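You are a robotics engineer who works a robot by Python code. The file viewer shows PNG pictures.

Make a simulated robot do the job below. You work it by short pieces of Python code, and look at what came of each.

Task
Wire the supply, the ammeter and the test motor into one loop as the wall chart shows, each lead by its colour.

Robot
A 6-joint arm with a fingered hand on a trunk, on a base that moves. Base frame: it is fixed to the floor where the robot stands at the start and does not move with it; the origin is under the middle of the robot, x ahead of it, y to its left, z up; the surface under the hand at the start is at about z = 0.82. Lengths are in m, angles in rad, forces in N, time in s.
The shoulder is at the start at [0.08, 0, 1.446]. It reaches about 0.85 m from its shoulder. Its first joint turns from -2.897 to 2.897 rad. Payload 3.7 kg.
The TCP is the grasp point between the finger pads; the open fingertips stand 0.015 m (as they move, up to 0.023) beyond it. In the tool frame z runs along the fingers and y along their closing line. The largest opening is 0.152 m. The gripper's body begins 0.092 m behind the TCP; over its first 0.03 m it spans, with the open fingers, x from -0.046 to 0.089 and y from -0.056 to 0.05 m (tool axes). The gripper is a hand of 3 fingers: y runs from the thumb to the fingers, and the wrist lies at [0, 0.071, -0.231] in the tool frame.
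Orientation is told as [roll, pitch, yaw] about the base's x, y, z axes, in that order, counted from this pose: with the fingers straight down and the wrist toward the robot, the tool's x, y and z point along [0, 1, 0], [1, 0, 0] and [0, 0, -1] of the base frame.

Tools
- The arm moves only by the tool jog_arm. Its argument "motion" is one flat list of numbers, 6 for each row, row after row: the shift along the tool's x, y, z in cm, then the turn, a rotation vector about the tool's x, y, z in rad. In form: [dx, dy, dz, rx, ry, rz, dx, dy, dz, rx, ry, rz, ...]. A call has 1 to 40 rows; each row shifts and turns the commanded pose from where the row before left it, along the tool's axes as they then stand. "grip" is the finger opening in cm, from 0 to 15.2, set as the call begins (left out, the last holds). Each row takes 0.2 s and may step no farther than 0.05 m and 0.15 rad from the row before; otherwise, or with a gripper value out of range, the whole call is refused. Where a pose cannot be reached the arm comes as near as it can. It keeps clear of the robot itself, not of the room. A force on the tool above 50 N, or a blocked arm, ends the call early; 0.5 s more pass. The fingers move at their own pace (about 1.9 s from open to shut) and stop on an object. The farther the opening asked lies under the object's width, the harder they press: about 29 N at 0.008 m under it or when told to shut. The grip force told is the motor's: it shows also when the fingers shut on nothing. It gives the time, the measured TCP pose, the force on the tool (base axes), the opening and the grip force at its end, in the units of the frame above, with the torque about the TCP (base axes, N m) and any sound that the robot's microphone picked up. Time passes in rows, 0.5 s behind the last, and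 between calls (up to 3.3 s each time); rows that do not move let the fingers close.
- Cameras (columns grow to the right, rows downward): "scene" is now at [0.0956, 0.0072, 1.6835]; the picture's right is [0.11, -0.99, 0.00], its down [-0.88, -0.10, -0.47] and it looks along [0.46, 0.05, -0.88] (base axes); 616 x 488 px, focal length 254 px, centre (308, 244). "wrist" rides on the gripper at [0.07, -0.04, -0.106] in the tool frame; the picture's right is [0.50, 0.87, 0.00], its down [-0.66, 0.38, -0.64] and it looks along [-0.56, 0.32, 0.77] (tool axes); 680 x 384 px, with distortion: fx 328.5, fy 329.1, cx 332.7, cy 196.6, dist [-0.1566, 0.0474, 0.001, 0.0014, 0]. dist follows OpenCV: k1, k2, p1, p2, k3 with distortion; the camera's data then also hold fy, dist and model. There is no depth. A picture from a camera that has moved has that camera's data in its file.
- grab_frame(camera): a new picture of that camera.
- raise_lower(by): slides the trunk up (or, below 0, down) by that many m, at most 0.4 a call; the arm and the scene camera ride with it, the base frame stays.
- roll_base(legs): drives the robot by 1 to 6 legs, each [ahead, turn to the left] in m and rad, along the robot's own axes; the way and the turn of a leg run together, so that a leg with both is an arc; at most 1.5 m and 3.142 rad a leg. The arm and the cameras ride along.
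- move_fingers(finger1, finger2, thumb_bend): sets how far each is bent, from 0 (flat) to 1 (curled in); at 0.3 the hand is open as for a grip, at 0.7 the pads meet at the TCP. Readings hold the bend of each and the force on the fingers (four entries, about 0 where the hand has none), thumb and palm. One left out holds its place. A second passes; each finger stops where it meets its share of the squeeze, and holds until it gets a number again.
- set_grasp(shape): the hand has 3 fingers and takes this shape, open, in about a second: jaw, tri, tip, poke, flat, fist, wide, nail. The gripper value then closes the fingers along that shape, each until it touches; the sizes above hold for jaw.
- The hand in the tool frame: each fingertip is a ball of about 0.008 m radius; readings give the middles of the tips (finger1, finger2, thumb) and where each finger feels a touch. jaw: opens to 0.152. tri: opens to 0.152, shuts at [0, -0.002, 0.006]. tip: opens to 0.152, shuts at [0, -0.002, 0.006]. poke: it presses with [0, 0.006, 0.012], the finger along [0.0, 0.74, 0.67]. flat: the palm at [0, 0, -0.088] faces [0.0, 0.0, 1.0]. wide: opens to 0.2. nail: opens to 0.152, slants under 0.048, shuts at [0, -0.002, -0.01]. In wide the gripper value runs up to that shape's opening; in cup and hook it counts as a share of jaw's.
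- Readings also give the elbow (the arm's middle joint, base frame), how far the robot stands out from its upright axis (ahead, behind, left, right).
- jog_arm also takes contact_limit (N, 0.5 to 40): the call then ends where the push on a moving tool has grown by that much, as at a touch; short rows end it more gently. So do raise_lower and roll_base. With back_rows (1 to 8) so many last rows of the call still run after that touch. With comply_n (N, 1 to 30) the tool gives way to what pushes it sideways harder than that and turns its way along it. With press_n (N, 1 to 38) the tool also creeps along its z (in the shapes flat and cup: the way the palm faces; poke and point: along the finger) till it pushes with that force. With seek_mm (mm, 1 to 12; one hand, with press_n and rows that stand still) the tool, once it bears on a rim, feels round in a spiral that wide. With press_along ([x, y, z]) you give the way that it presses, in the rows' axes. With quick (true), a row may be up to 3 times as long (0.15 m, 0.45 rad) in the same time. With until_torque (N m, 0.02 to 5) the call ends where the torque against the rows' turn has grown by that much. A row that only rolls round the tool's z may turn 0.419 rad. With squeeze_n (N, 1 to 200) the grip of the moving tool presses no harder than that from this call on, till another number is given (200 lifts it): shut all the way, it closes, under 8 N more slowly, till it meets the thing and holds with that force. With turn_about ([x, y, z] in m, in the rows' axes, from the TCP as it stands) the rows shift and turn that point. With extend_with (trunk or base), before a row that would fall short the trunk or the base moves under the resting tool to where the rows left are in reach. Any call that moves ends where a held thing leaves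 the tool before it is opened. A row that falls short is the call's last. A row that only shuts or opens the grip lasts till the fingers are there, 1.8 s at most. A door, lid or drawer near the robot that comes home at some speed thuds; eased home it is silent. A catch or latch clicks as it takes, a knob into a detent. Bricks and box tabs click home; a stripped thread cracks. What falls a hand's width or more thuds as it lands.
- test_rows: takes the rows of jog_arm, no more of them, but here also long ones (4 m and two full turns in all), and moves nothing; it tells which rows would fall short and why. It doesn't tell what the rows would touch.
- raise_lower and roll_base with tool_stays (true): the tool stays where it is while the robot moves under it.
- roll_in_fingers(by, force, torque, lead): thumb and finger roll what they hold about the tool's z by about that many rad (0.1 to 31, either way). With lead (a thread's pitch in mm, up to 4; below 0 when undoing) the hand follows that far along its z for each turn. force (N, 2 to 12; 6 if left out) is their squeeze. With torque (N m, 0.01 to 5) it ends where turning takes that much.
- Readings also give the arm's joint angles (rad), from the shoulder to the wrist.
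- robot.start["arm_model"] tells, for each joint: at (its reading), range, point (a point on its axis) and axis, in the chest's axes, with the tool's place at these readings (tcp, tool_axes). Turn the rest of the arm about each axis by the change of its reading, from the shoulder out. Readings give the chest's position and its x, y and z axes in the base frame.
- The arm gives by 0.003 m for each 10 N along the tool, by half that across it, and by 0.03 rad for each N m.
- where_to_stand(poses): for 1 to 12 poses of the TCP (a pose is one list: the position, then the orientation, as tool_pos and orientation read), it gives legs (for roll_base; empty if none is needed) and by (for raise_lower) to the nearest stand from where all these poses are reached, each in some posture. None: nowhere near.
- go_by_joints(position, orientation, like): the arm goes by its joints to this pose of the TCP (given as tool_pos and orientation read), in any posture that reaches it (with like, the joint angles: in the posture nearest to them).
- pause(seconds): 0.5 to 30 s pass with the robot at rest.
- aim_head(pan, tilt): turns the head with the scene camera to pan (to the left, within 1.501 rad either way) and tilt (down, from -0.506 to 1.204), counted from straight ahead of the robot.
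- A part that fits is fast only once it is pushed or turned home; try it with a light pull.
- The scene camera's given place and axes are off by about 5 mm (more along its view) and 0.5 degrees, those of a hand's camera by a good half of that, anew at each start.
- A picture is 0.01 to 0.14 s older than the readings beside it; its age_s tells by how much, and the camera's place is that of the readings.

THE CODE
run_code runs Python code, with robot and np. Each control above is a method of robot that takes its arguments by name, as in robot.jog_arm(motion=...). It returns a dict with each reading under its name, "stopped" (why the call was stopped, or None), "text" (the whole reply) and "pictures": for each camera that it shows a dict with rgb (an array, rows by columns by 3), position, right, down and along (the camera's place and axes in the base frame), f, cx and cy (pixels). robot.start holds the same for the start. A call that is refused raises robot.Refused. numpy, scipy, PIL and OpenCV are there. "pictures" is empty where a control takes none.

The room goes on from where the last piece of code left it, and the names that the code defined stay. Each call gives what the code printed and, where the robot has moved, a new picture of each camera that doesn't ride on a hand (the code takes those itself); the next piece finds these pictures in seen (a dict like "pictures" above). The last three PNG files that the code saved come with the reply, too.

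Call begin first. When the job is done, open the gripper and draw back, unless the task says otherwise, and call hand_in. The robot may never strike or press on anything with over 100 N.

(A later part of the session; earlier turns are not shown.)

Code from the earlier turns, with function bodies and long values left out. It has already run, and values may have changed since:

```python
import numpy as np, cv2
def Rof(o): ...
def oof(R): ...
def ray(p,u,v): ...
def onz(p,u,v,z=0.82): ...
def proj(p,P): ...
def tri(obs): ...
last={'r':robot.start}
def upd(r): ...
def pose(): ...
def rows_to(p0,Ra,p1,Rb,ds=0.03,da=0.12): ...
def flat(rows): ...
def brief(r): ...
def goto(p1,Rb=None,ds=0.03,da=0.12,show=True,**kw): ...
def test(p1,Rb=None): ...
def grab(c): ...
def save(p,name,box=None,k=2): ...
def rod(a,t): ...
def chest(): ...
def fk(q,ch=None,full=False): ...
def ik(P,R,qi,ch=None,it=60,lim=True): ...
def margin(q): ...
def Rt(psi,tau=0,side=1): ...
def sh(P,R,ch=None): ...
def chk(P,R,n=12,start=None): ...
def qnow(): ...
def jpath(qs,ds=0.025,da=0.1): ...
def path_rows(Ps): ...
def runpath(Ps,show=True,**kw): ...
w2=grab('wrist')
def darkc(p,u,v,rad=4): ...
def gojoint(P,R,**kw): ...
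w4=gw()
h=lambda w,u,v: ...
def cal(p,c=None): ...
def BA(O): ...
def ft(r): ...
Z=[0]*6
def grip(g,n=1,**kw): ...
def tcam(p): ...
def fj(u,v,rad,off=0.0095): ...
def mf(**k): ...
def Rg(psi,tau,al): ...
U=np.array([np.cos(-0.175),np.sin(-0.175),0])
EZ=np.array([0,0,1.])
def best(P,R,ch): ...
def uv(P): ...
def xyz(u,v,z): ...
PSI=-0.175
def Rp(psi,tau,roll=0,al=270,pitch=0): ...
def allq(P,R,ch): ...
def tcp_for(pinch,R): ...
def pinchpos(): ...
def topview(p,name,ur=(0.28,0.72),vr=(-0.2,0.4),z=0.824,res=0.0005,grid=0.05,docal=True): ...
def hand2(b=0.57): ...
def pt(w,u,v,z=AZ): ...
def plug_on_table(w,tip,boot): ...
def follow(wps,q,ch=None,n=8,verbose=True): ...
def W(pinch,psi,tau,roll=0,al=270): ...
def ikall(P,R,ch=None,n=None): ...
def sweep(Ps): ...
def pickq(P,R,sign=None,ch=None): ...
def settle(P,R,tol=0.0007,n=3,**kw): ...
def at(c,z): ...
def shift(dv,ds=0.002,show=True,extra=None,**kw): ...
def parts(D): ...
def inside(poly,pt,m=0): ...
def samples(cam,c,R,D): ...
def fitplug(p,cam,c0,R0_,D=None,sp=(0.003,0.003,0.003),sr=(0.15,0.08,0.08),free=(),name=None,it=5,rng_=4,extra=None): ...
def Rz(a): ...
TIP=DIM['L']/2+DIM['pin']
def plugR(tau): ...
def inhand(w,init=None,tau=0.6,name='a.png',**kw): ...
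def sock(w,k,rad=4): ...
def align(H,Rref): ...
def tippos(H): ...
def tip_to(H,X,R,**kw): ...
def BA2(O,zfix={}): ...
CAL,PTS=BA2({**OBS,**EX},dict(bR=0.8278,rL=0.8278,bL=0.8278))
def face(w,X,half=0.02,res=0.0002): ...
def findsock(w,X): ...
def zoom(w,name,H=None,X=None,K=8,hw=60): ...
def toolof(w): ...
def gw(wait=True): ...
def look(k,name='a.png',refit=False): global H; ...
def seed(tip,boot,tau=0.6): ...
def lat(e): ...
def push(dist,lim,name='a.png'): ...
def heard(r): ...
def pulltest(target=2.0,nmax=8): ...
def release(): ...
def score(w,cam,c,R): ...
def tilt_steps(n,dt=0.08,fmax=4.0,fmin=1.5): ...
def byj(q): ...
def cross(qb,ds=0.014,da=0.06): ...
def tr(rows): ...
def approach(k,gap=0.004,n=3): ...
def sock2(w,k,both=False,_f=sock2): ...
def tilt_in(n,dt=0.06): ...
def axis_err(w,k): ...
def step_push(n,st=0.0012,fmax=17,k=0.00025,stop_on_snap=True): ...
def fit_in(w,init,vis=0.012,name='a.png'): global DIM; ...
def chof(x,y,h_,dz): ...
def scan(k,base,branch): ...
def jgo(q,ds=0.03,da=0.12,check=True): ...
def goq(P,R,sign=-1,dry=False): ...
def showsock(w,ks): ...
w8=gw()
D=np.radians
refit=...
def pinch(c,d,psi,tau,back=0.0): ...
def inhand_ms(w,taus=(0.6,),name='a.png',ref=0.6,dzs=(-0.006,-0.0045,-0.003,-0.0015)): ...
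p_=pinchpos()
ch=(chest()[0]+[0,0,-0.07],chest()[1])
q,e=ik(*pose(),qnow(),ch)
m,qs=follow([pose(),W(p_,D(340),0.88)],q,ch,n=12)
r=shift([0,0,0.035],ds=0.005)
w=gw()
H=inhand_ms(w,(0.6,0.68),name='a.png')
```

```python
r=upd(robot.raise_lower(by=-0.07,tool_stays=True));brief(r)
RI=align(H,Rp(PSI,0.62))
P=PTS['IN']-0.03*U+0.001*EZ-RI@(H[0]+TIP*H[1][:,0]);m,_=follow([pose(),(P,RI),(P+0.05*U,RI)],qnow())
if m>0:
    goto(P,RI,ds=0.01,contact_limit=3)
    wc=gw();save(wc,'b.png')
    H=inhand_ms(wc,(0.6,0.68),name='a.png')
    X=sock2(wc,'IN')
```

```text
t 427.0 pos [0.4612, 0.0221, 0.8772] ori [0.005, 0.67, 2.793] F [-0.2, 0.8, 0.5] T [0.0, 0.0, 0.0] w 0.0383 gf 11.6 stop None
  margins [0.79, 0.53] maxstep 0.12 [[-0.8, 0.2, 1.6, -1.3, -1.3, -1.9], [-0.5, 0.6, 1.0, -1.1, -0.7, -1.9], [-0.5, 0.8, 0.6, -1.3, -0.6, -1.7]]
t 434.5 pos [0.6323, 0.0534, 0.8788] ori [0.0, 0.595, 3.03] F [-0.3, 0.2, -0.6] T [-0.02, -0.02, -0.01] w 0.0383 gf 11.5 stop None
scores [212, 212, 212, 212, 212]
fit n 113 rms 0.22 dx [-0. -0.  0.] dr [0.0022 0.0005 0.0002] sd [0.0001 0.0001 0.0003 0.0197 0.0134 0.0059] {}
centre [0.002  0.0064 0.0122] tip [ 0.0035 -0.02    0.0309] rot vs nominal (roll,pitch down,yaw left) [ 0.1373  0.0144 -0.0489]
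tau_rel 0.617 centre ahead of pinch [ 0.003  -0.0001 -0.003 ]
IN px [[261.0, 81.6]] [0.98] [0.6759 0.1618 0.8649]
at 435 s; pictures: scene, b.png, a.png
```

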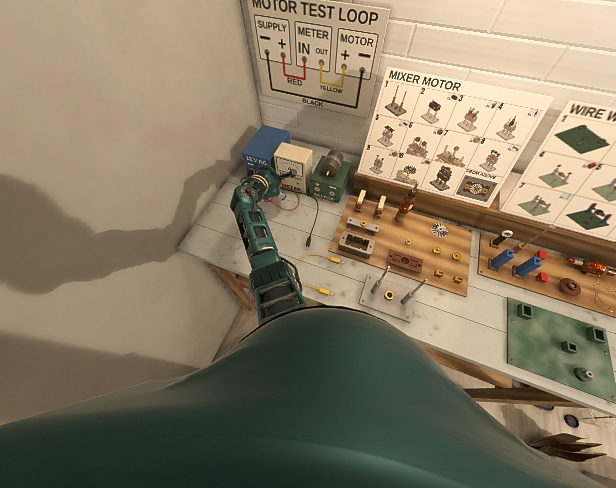

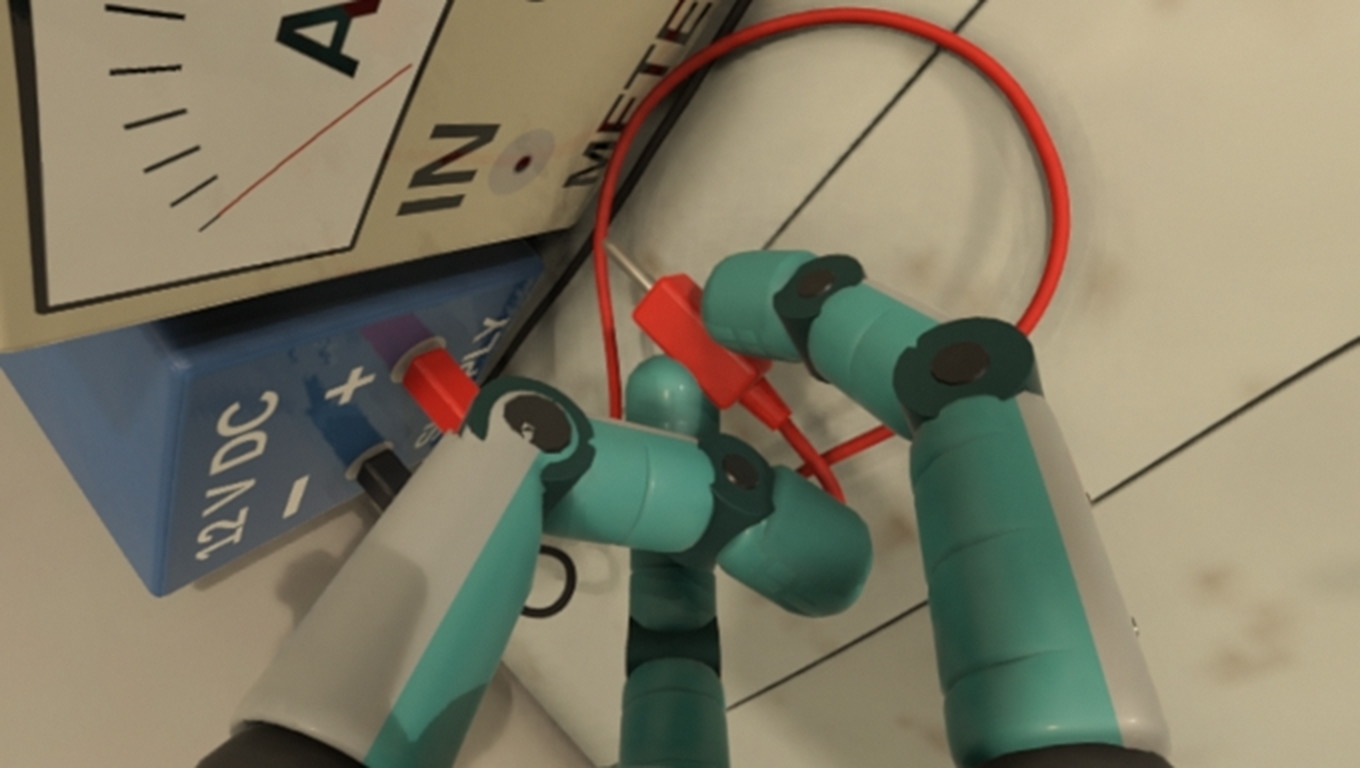

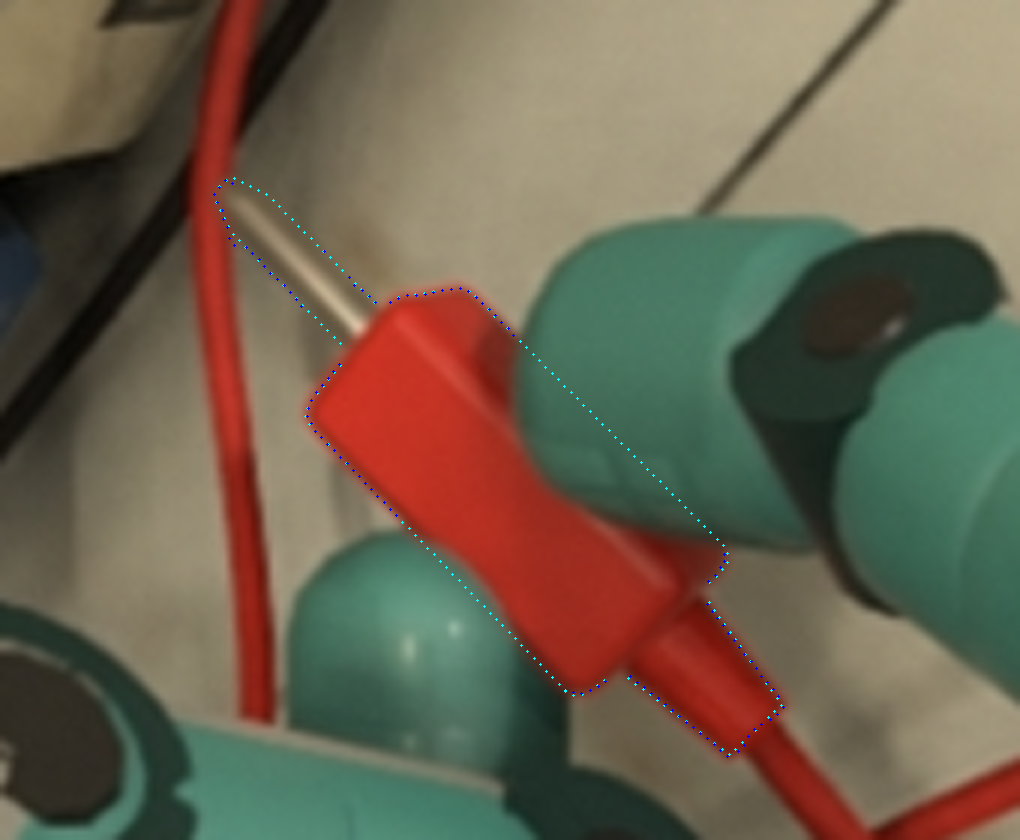

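```python
t_=tippos(H);RI=align(H,pose()[1]);tip_to(H,t_,RI)
w,X,e=approach('IN')
```

```text
t 435.5 pos [0.6325, 0.055, 0.878] ori [0.005, 0.616, 3.014] F [-0.5, 0.8, 0.4] T [0.0, 0.0, -0.03] w 0.0381 gf 10.9 stop None
IN px [[263.5, 82.9]] [0.98] [0.6781 0.1609 0.8658]
socket-tip [ 0.0283  0.0009 -0.0009] pin dir [ 1.     -0.003  -0.0032]
t 437.5 pos [0.6511, 0.0521, 0.879] ori [0.003, 0.616, 3.014] F [-0.6, 0.0, -0.5] T [0.0, 0.0, 0.0] w 0.0382 gf 11.2 stop None
IN px [[288.7, 107.2]] [0.95] [0.6771 0.1615 0.8655]
socket-tip [ 0.0098  0.0008 -0.001 ] pin dir [ 1.     -0.0011 -0.0028]
t 439.1 pos [0.6562, 0.0525, 0.8779] ori [0.005, 0.616, 3.014] F [0.8, -0.1, -0.2] T [0.04, -0.01, -0.02] w 0.0378 gf 11.6 stop None
IN px [[295.3, 112.6]] [0.95] [0.678  0.1619 0.8661]
socket-tip [ 0.0047 -0.0005  0.0004] pin dir [ 1.     -0.0025 -0.0016]
at 440 s; pictures: scene, a.png
```

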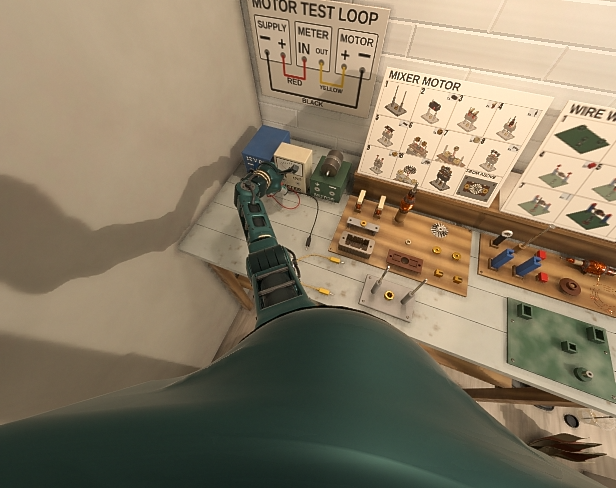

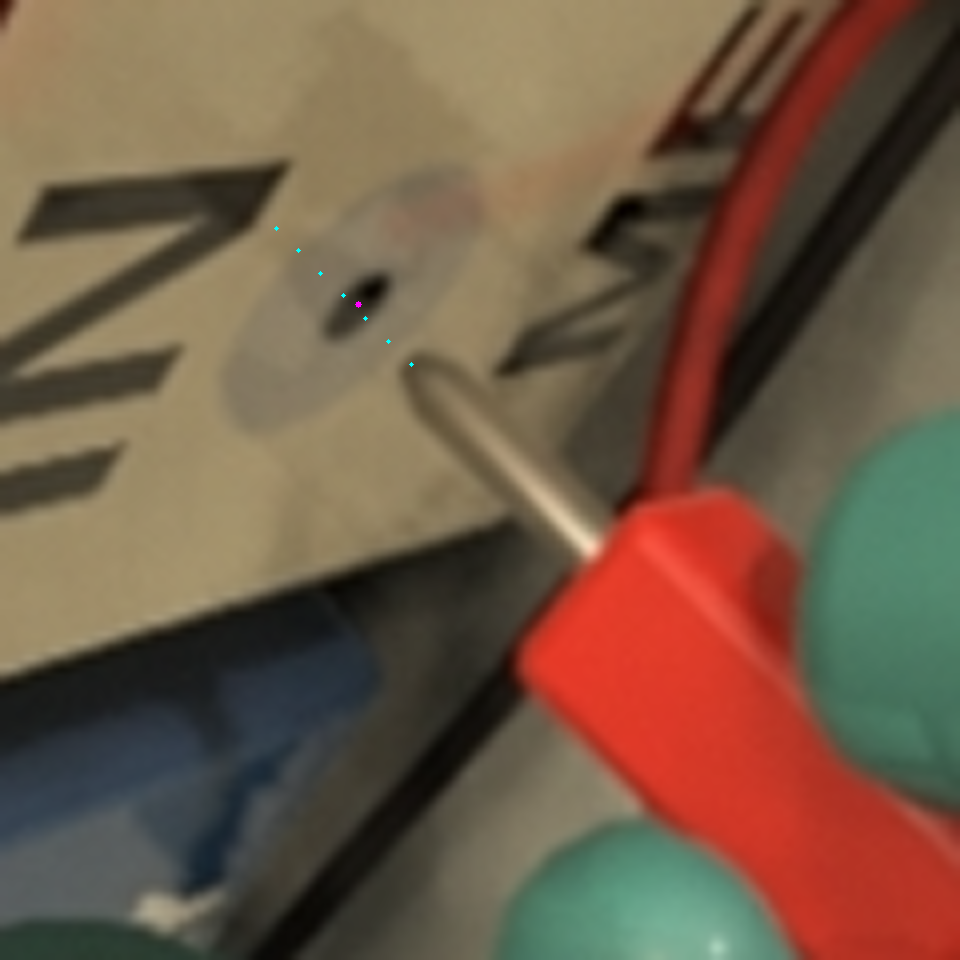

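```python
r=shift(0.007*U+lat(e)*0.5,ds=0.001,contact_limit=2.5,extra=[Z,Z,Z]);u0=uv(pinchpos())[0]
step_push(9,st=0.0013,fmax=6.5,k=0.00025)
w=gw();zoom(w,'a.png',H);print('depth',(w['tp']+w['tR']@(H[0]+TIP*H[1][:,0])-PTS['IN'])@U)
```

```text
t 442.2 pos [0.6635, 0.0493, 0.8761] ori [0.005, 0.616, 3.014] F [-0.6, 0.9, -0.1] T [-0.01, 0.02, 0.01] w 0.038 gf 11.6 stop None
pinch [0.6454 0.1646 0.8661] F [ 0.1 -0.1  0.3] [11.3, 11.6, 0.0]  []
pinch [0.6448 0.1648 0.8658] F [-1.4  0.5  0.6] [11.4, 11.6, 0.1]  []
pinch [0.6466 0.165  0.867 ] F [-2.6  0.3  0.6] [11.4, 11.6, 0.0]  []
pinch [0.6475 0.165  0.8667] F [-3.8 -0.5  0.2] [11.3, 11.5, 0.0]  []
pinch [0.6486 0.1648 0.867 ] F [-3.  -0.3  0.2] [11.7, 11.5, 0.0]  []
pinch [0.6501 0.1648 0.8681] F [-3.   0.1 -0.1] [11.7, 11.5, 0.1]  []
pinch [0.6504 0.1645 0.8682] F [-3.2 -0.2  0. ] [11.5, 11.6, 0.0]  []
pinch [0.6525 0.1656 0.8661] F [-4.1 -0.2  0.4] [11.8, 11.3, 0.1]  []
pinch [0.6538 0.1646 0.8674] F [-5.2 -0.2  0.4] [11.6, 11.4, 0.1]  []
depth 0.012191445512586312
at 452 s; pictures: scene, a.png
```

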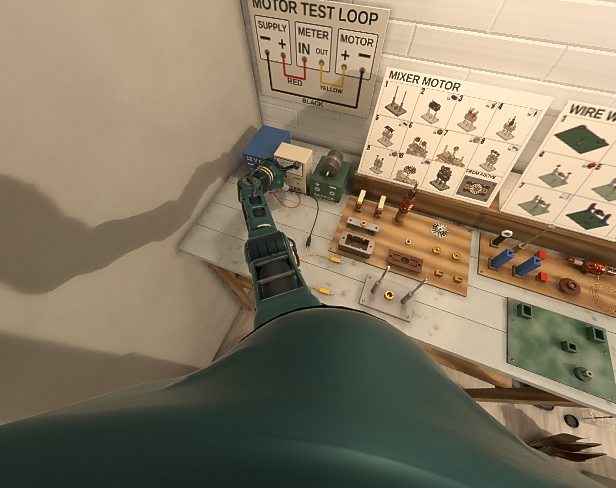

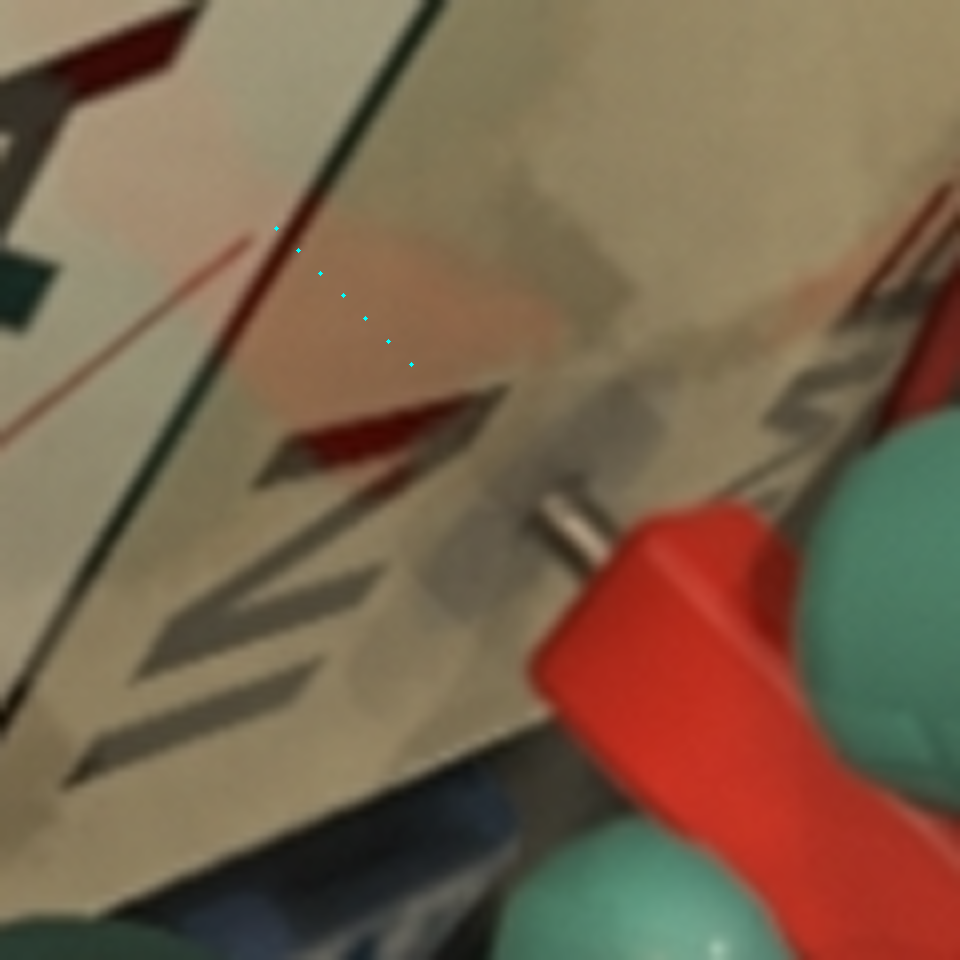

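```python
def finish():
    mf(finger1=0.85,finger2=0.85)
    sn=step_push(10,st=0.0013,fmax=16,k=0.0001)
    if sn:
        f=pulltest(1.5);w=gw();zoom(w,'a.png',H,K=6)
        return f[0]>1.5
    w=gw();zoom(w,'a.png',H,K=6);return False
def letgo():
    shift(0.001*U,extra=[Z,Z])
    r=mf(finger1=0.62,finger2=0.62)
    r=shift(0.03*EZ-0.012*U,ds=0.005,contact_limit=4);print(heard(r))
    r=shift(0.03*EZ-0.07*U,ds=0.015);print(heard(r))
    w=gw();save(w,'b.png')
if finish():letgo()
```

```text
w 0.04 bend [0.66, 0.69, 1.0] tips [[0.014, 0.0083, 0.0067], [-0.0098, 0.0062, 0.0063], [0.0005, 0.0293, -0.0423]] ff [13.1, 13.2, 0.0, 0.1, 0.0, 0.0]
pinch [0.6529 0.1659 0.8665] F [-6.9 -0.4  0.3] [13.1, 12.9, 0.0]  []
pinch [0.6538 0.1649 0.8664] F [-8.3 -0.5  0.6] [13.5, 12.9, 0.0]  []
pinch [0.6553 0.1654 0.8663] F [-10.7  -0.8   1.3] [13.4, 13.1, 0.0]  []
pinch [0.6568 0.1661 0.8671] F [-9.3 -0.3  0.7] [13.4, 12.9, 0.0]  []
pinch [0.6585 0.165  0.8667] F [-9.1 -0.3  0.4] [13.2, 12.8, 0.0]  ['heard: snap']
F [-5.2002  0.0047  0.07  ] u 0.6581 []
F [ 0.0221  1.5983 -0.08  ] u 0.6574 []
F [2.3832 1.7415 0.36  ] u 0.6571 []
t 462.2 pos [0.6772, 0.047, 0.8779] ori [0.002, 0.615, 3.014] F [1.1, 1.8, 0.6] T [0.04, -0.03, 0.04] w 0.0393 gf 13.6 stop None
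w 0.0387 bend [0.62, 0.62, 1.0] tips [[0.0208, 0.0123, 0.0072], [-0.0209, 0.0116, 0.0061], [-0.0002, 0.0292, -0.0399]] ff [0.0, 0.0, 0.1, 0.1, 0.1, 0.0]
t 465.0 pos [0.6651, 0.0495, 0.9077] ori [0.004, 0.615, 3.014] F [0.1, -0.4, -0.5] T [0.01, -0.01, 0.02] w 0.0382 gf 0.1 stop None
[]
t 466.6 pos [0.5961, 0.0614, 0.9366] ori [0.002, 0.615, 3.014] F [0.5, 0.0, 0.1] T [0.01, 0.02, 0.01] w 0.0383 gf 0.1 stop None
[]
at 467 s; pictures: scene, a.png, b.png
```

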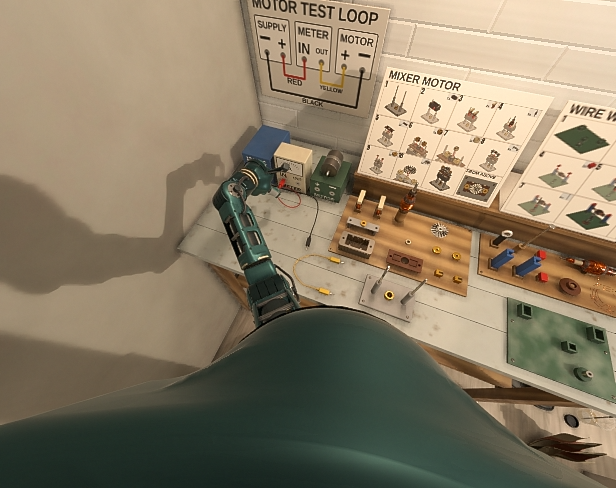

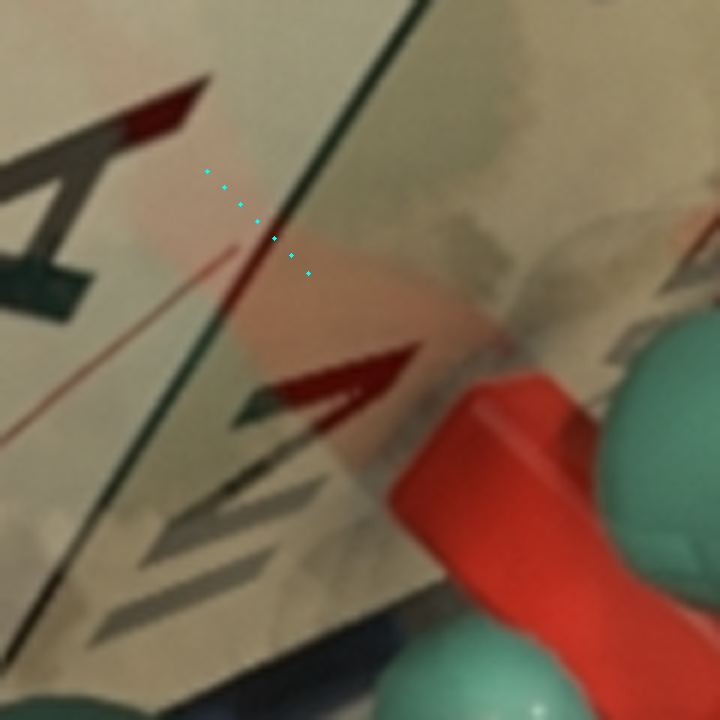

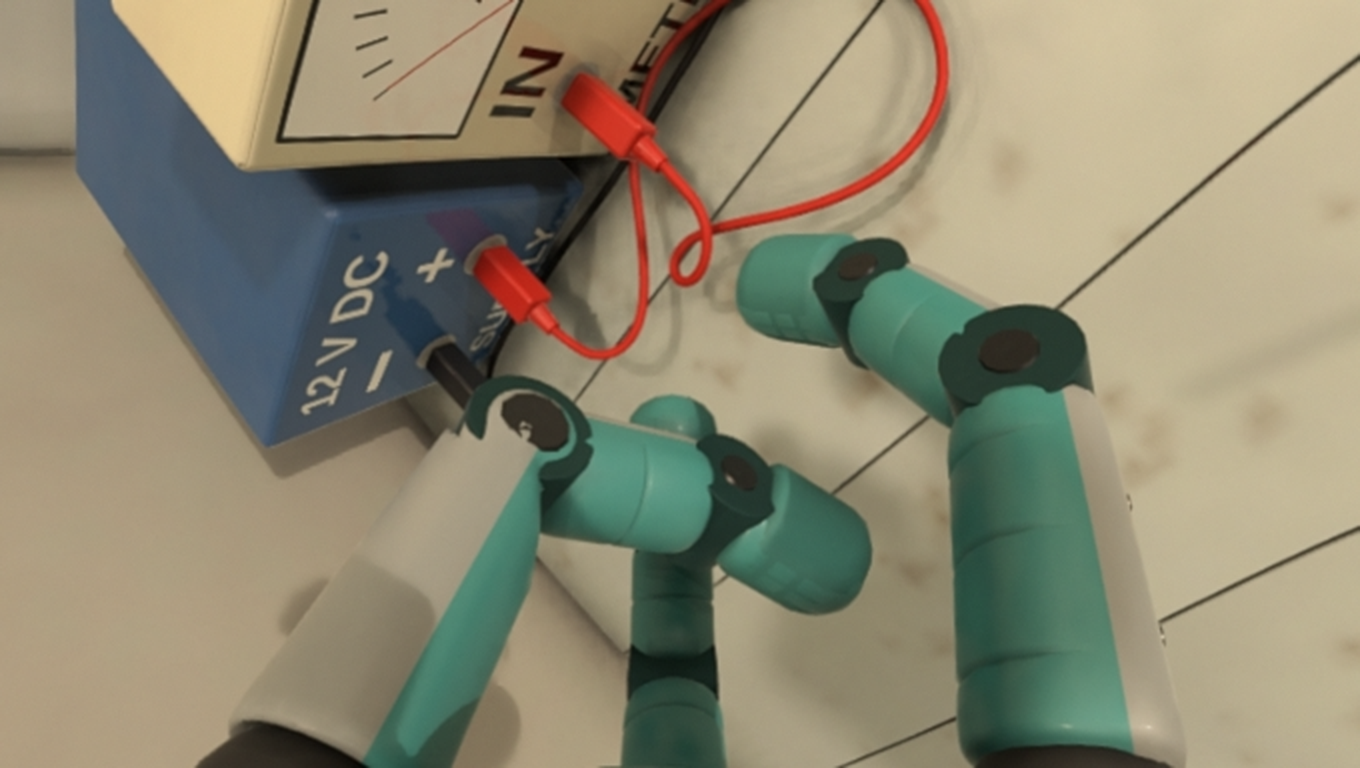

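```python
for n,o in dict(shaft=[h(w4,411,443),h(w8,407,350),h(w2,310,275)],postA=[h(w4,103,117),h(w8,165,74)],postB=[h(w4,82,143),h(w8,145,97)],cylbottom=[h(w4,402,388),h(w8,402,310)],boxtopR=[h(w4,304,300),h(w8,322,232)]).items():
    X,e=tri([(cal(p),u_,v_) for p,u_,v_ in o]);print(n,uv(X),e)
r=upd(robot.raise_lower(by=0.125));brief(r);print(r['chest position'])
goq(xyz(0.44,0.03,0.93),Rp(np.radians(135),0,0,90))
w9=gw();save(w9,'a.png');topview(w9,'b.png',(0.30,0.70),(-0.2,0.3));
```

```text
shaft [0.6891 0.0022 0.9334] [array([ 0.7, -1. ]), array([-0.1,  0.7]), array([-0.5,  0.2])]
postA [ 0.5969 -0.1021  0.9074] [array([0.1, 0.2]), array([-0.1, -0.1])]
postB [ 0.6225 -0.1171  0.9047] [array([0.3, 0.6]), array([-0.2, -0.5])]
cylbottom [ 0.7094 -0.0094  0.9089] [array([ 0.6, -0.2]), array([-0.5,  0.1])]
boxtopR [ 0.6818 -0.0548  0.8998] [array([1.3, 0.2]), array([-1. , -0.2])]
t 469.2 pos [0.5985, 0.0611, 1.0618] ori [0.004, 0.615, 3.014] F [0.2, -0.2, -0.1] T [-0.03, 0.0, -0.02] w 0.0385 gf 0.2 stop None
[-0.0484, -0.1937, 1.4308]
tips [0.4162 0.02   0.9228] [0.5728 0.1855 1.0763] | body [ 0.3727 -0.075   0.97  ] [0.5697 0.2176 1.1755] | wrist [0.3818 0.0707 1.161 ] [0.3874 0.156  1.2087]
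q [-0.457  0.328  0.     1.529 -0.665 -1.614 -1.967] err 0.007
at 473 s; pictures: scene, a.png, b.png
```

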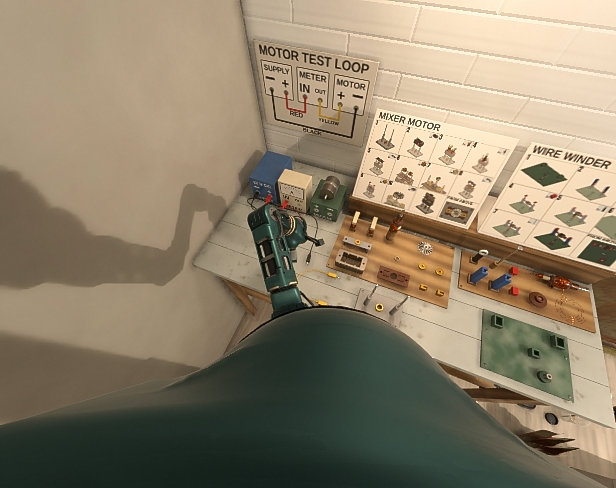

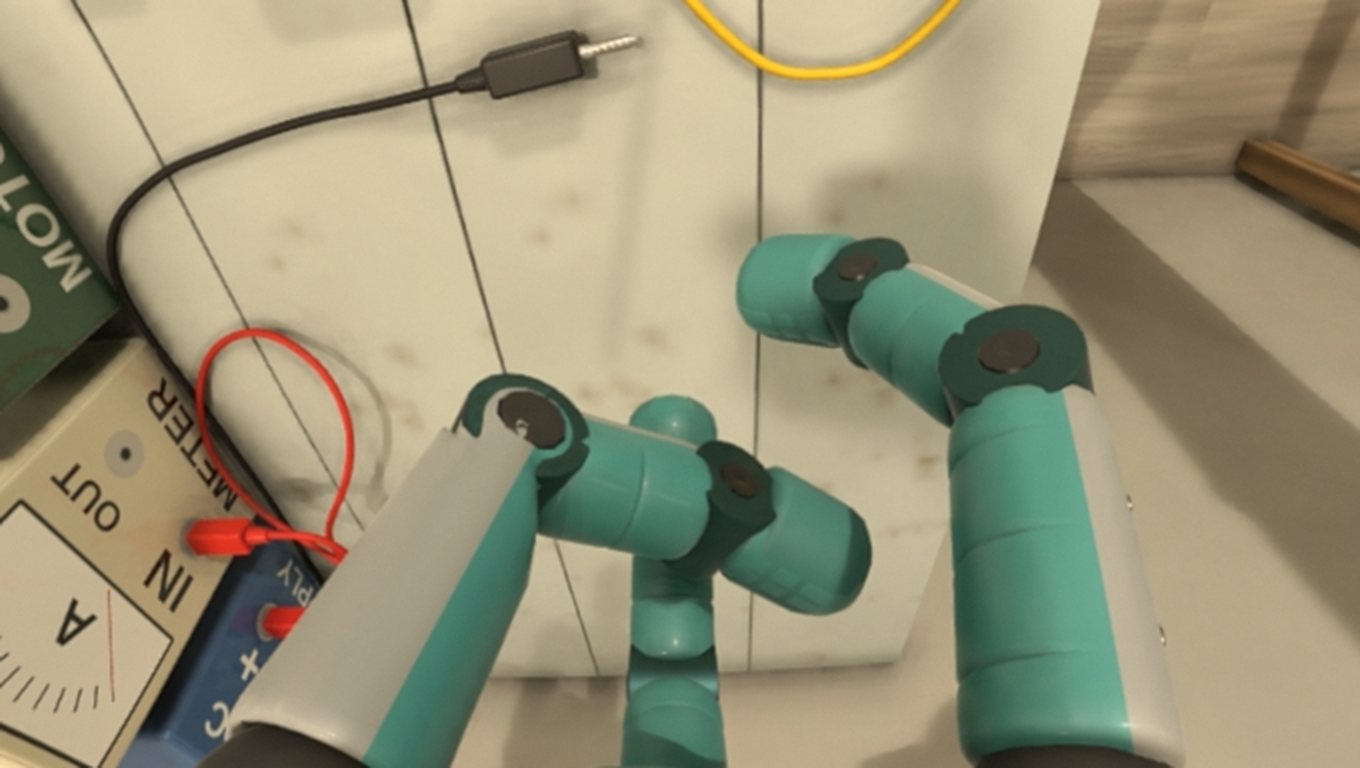

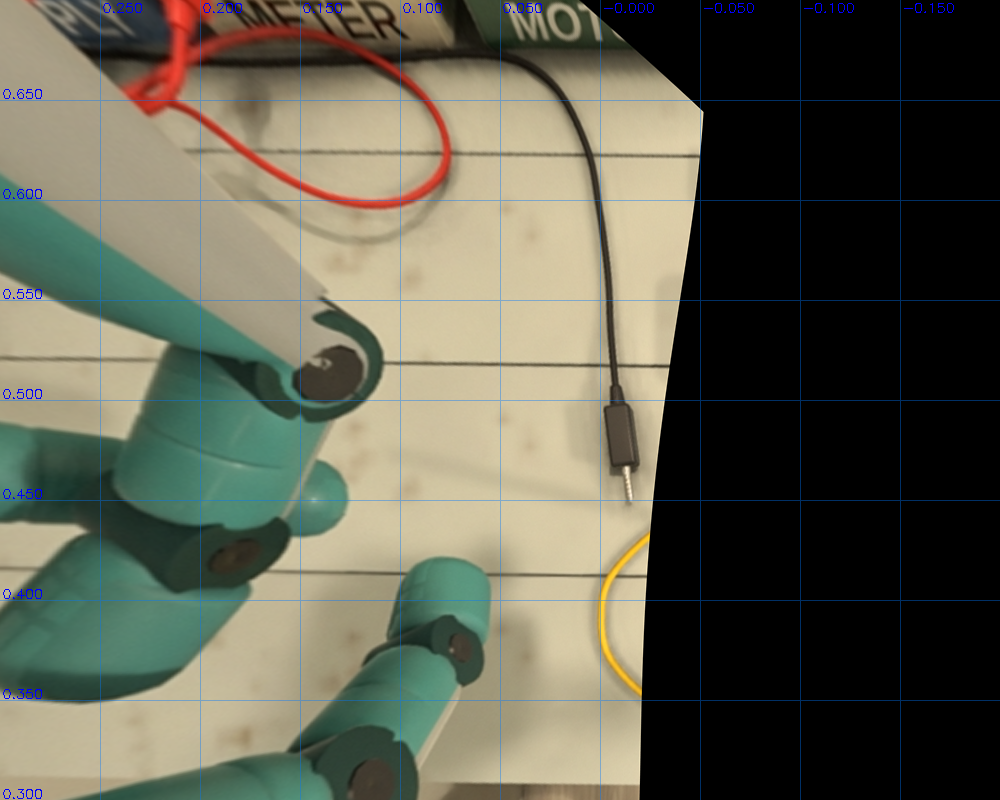

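```python
c,d,psi=plug_on_table(w9,(640,40),(456,84));psi%=2*np.pi;print(np.degrees(psi))
for dz in (0,0.01,0.02):
  ch=(chest()[0]+[0,0,dz],chest()[1])
  for tau in (-0.15,-0.25):
    wps=[W(at(c,0.855),psi,tau),W(at(c,0.826),psi,tau),W(at(c,0.843),psi,tau),W(xyz(0.45,0.05,0.843),D(215),tau),W(xyz(0.44,0.07,0.843),D(270),tau),W(xyz(0.46,0.05,0.843),D(335),tau)]
    cs=ikall(*wps[0],ch);print(dz,tau,len(cs))
    for q in cs:follow(wps,q,ch)
```

```text
len 0.058666411921909335 centre [ 0.4812 -0.0115  0.8275] psi 3.0780155093033583
176.357297958893
0 -0.15 1
  margins [0.06, 0.1, 0.09, 0.11, 0.38] maxstep 0.15 [[-0.2, 0.6, 0.8, 0.1, -2.0, 0.3], [-0.2, 0.7, 0.6, 0.1, -1.8, 0.3], [-0.2, 0.6, 0.8, 0.1, -1.9, 0.3], [-0.3, 0.6, 0.8, -0.1, -1.9, -0.2], [-0.4, 0.6, 0.9, -0.5, -1.7, -1.1], [-0.4, 0.5, 1.1, -0.4, -1.2, -2.2]]
0 -0.25 1
  margins [0.06, 0.1, 0.08, 0.11, 0.41] maxstep 0.15 [[-0.2, 0.5, 1.0, 0.1, -2.0, 0.3], [-0.2, 0.5, 0.9, 0.1, -1.8, 0.3], [-0.2, 0.5, 1.0, 0.1, -1.9, 0.3], [-0.3, 0.5, 1.0, -0.1, -1.9, -0.3], [-0.4, 0.5, 1.0, -0.4, -1.7, -1.1], [-0.3, 0.5, 0.9, -0.3, -1.2, -2.3]]
0.01 -0.15 1
  margins [0.11, 0.17, 0.15, 0.17, 0.43] maxstep 0.16 [[-0.2, 0.6, 0.8, 0.1, -1.9, 0.3], [-0.2, 0.7, 0.5, 0.1, -1.7, 0.2], [-0.2, 0.6, 0.7, 0.1, -1.8, 0.3], [-0.3, 0.6, 0.7, -0.1, -1.8, -0.2], [-0.4, 0.6, 0.8, -0.5, -1.6, -1.1], [-0.4, 0.5, 1.0, -0.4, -1.1, -2.2]]
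0.01 -0.25 1
  margins [0.11, 0.15, 0.13, 0.16, 0.45] maxstep 0.15 [[-0.2, 0.5, 1.0, 0.1, -1.9, 0.3], [-0.2, 0.5, 0.8, 0.1, -1.8, 0.3], [-0.2, 0.5, 0.9, 0.1, -1.9, 0.3], [-0.3, 0.5, 0.9, -0.1, -1.9, -0.3], [-0.4, 0.5, 0.9, -0.4, -1.6, -1.1], [-0.3, 0.5, 0.9, -0.4, -1.1, -2.2]]
0.02 -0.15 1
  margins [-0.0, -1.25, -0.73, -0.82, -0.96] maxstep 4.05 [[-0.2, 0.6, 0.7, 0.1, -1.9, 0.3], [-0.2, 0.8, 0.2, 0.1, -1.6, 0.2], [0.2, 1.5, 0.0, -0.3, 1.0, -0.7], [0.3, -0.3, 2.4, -2.8, 1.0, -3.0], [0.4, -0.2, 1.9, -2.8, 1.0, -3.0], [-0.3, 0.4, 1.4, -2.9, 1.0, 0.9]]
0.02 -0.25 1
  margins [0.16, 0.2, 0.18, 0.21, 0.5] maxstep 0.15 [[-0.2, 0.5, 0.9, 0.1, -1.9, 0.3], [-0.2, 0.6, 0.7, 0.1, -1.7, 0.3], [-0.2, 0.5, 0.8, 0.1, -1.8, 0.3], [-0.3, 0.5, 0.8, -0.1, -1.8, -0.2], [-0.4, 0.5, 0.8, -0.4, -1.6, -1.1], [-0.3, 0.6, 0.8, -0.4, -1.1, -2.2]]
at 473 s; pictures: none, as the robot has not moved
```

```python
_brief=brief
def brief(r):
    _brief(r)
    for l in r['text'].split('\n'):
        if 'out of reach' in l or 'heard' in l:print('   !!',l)
upd(robot.raise_lower(by=0.007));tau=-0.22
qh=pickq(*W(at(c,0.862),psi,tau),None)
qm=(qnow()+qh)/2;qm[3]+=0.12
Ps=jpath([qnow(),qm,qh]);sweep(Ps);print(qh,margin(qh))
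if min(P_[2] for P_,R_ in Ps)>0.86:
    if jgo(qm,check=False):jgo(qh,check=False)
    goto(*W(at(c,0.856),psi,tau))
    mf(finger1=0.59,finger2=0.59)
    c,d,psi=refit(c,psi);psi%=2*np.pi
```

```text
tips [ 0.4157 -0.0319  0.8639] [0.5269 0.0966 0.984 ] | body [ 0.3699 -0.0756  0.9138] [0.5483 0.1037 1.0551] | wrist [ 0.3816 -0.0104  1.1092] [0.4912 0.0698 1.1686]
[-0.1672  0.534   0.      0.954   0.1325 -1.9482  0.2898] 0.058977489484705936
q [-0.312  0.433  0.     1.358 -0.265 -1.782 -0.84 ] err 0.008
q [-0.166  0.539  0.     0.944  0.129 -1.946  0.293] err 0.01
t 479.4 pos [0.4627, -0.0931, 0.8629] ori [0.005, -0.221, -0.06] F [-0.5, -0.3, 0.9] T [-0.04, -0.03, 0.02] w 0.0385 gf 0.1 stop None
w 0.0396 bend [0.59, 0.59, 0.99] tips [[0.0256, 0.0154, 0.0066], [-0.025, 0.0153, 0.0062], [0.0003, 0.0286, -0.0403]] ff [0.0, 0.0, 0.0, 0.1, 0.1, 0.0]
fit n 150 rms 0.28 dx [ 0.0007 -0.002  -0.0001] dr [ 0.0031 -0.0041  0.0127] sd [0.0001 0.0001 0.0002 0.0087 0.0076 0.0044] {}
[ 0.4803 -0.0096  0.8274] 177.086557133513
reading - picture pose [-0.0001  0.0025 -0.0022]
at 481 s; pictures: scene, a.png
```

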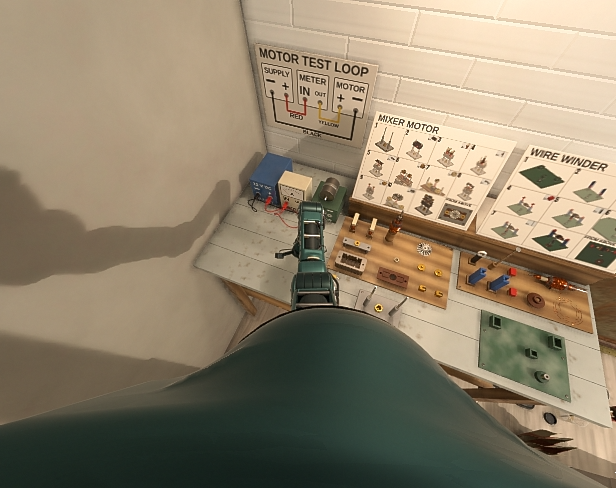

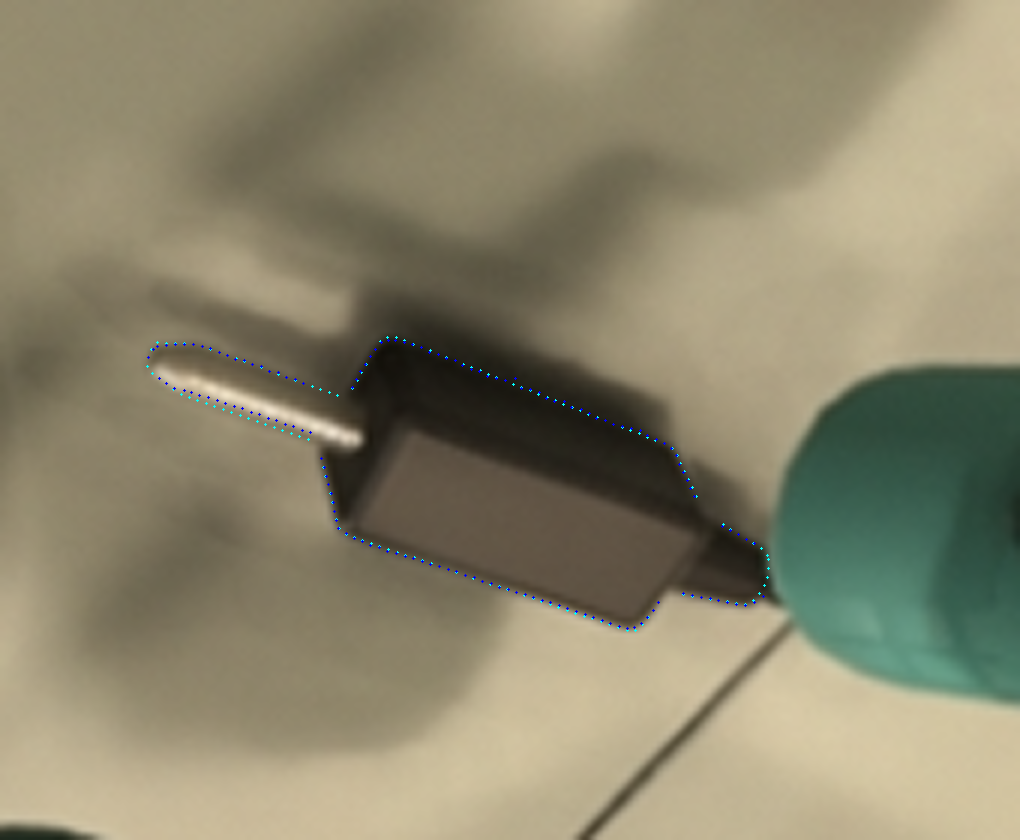

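```python
def pinch(c,d,psi,tau,back=0.0,nar=None):
    goto(*W(at(c-back*d,0.838),psi,tau),ds=0.004,contact_limit=2.5)
    mf(finger1=0.62,finger2=0.62)
    r=goto(*W(at(c-back*d,0.826),psi,tau),ds=0.001,contact_limit=1.5);print(uv(pinchpos()))
    mf(finger1=0.645,finger2=0.645)
    if tau>0.3: shift([0,0,-0.002],ds=0.0007,contact_limit=1.5);print(uv(pinchpos()))
    r=mf(finger1=0.74,finger2=0.74);print(r.get('touch'),r.get('mean force'));return min(r['finger forces'][:2])>5
if pinch(c,d,psi,tau,0.0):
    r=shift([0,0,0.014],ds=0.004);ft(r)
    wps=[pose(),W(xyz(0.45,0.05,0.843),D(215),tau),W(xyz(0.44,0.07,0.843),D(270),tau),W(xyz(0.46,0.04,0.843),D(338),tau)]
    m,qs=follow(wps,qnow())
    if m>0:
        for w_ in wps[1:]:
            r=goto(*w_,ds=0.012,da=0.08)
            if 'out of reach' in r['text']:break
    ft(r);w=gw();save(w,'a.png')
    H=inhand_ms(w,(tau,),name='b.png',ref=tau)
```

```text
t 482.2 pos [0.4634, -0.0923, 0.844] ori [-0.002, -0.218, -0.045] F [0.3, 0.2, -0.2] T [0.01, -0.03, 0.02] w 0.0396 gf 0.2 stop None
w 0.0382 bend [0.62, 0.62, 1.0] tips [[0.0209, 0.0122, 0.0065], [-0.0198, 0.0122, 0.0058], [-0.0002, 0.0288, -0.039]] ff [0.0, 0.1, 0.1, 0.1, 0.0, 0.1]
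t 486.2 pos [0.4617, -0.092, 0.8347] ori [-0.005, -0.218, -0.054] F [0.5, 0.1, 0.5] T [-0.02, 0.01, -0.02] w 0.0375 gf 0.5 stop stopped in row 12: the force on the tool changed by as much as was asked; the commanded pose now lies on the row's line, as far along as the tool got
[ 0.4794 -0.0092  0.8284]
w 0.0366 bend [0.64, 0.63, 1.0] tips [[0.0171, 0.0098, 0.005], [-0.0204, 0.01, 0.0068], [0.0001, 0.0289, -0.0386]] ff [0.5, 0.0, 0.1, 0.1, 0.0, 0.0]
w 0.0395 bend [0.66, 0.68, 1.0] tips [[0.0124, 0.0081, 0.0074], [-0.0098, 0.006, 0.005], [-0.0007, 0.0288, -0.0413]] ff [15.8, 12.1, 0.0, 0.1, 0.0, 0.1]
[[0.0107, 0.0054, 0.0086], [-0.0048, 0.0063, 0.0058], None] [0.58, 0.7, 3.21]
t 489.8 pos [0.4616, -0.0937, 0.8491] ori [-0.001, -0.218, -0.054] F [-0.4, 0.3, 0.2] T [-0.01, -0.05, 0.0] w 0.0396 gf 12.1 stop None
w 0.0396 bend [0.66, 0.68, 1.0] tips [[0.0124, 0.0081, 0.0074], [-0.0098, 0.006, 0.005], [-0.0007, 0.0288, -0.0413]] ff [12.4, 12.3, 0.1, 0.1, 0.0, 0.0]
  margins [0.13, 0.16, 0.45] maxstep 0.17 [[-0.2, 0.6, 0.8, 0.1, -1.9, 0.3], [-0.3, 0.6, 0.8, -0.1, -1.9, -0.2], [-0.4, 0.5, 0.9, -0.4, -1.6, -1.1], [-0.3, 0.5, 1.0, -0.4, -1.1, -2.3]]
t 492.1 pos [0.4449, -0.0343, 0.8479] ori [-0.003, -0.225, 0.612] F [0.5, 0.2, -0.2] T [-0.02, -0.03, -0.01] w 0.0396 gf 12.4 stop None
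t 494.8 pos [0.4457, -0.0131, 0.8485] ori [-0.001, -0.222, 1.571] F [0.5, 0.6, 0.1] T [0.01, 0.02, -0.02] w 0.0396 gf 12.3 stop None
t 498.2 pos [0.4706, -0.0465, 0.85] ori [0.003, -0.224, 2.759] F [-0.2, -0.2, -0.5] T [0.0, 0.02, -0.05] w 0.0396 gf 12.1 stop None
w 0.0396 bend [0.66, 0.69, 1.0] tips [[0.0124, 0.0081, 0.0074], [-0.0098, 0.006, 0.005], [-0.0007, 0.0288, -0.0413]] ff [12.2, 12.4, 0.1, 0.0, 0.0, 0.0]
scores [183, 183, 183, 183, 182]
fit n 95 rms 0.19 dx [-0.0001  0.     -0.0001] dr [0.0021 0.0012 0.0007] sd [0.0004 0.0003 0.0006 0.0188 0.0138 0.0072] {}
centre [0.0013 0.0042 0.0124] tip [ 0.0045 -0.0272  0.0051] rot vs nominal (roll,pitch down,yaw left) [ 0.0915 -0.0101 -0.0993]
tau_rel -0.224 centre ahead of pinch [ 0.0019 -0.0002 -0.0049]
at 499 s; pictures: scene, a.png, b.png
```

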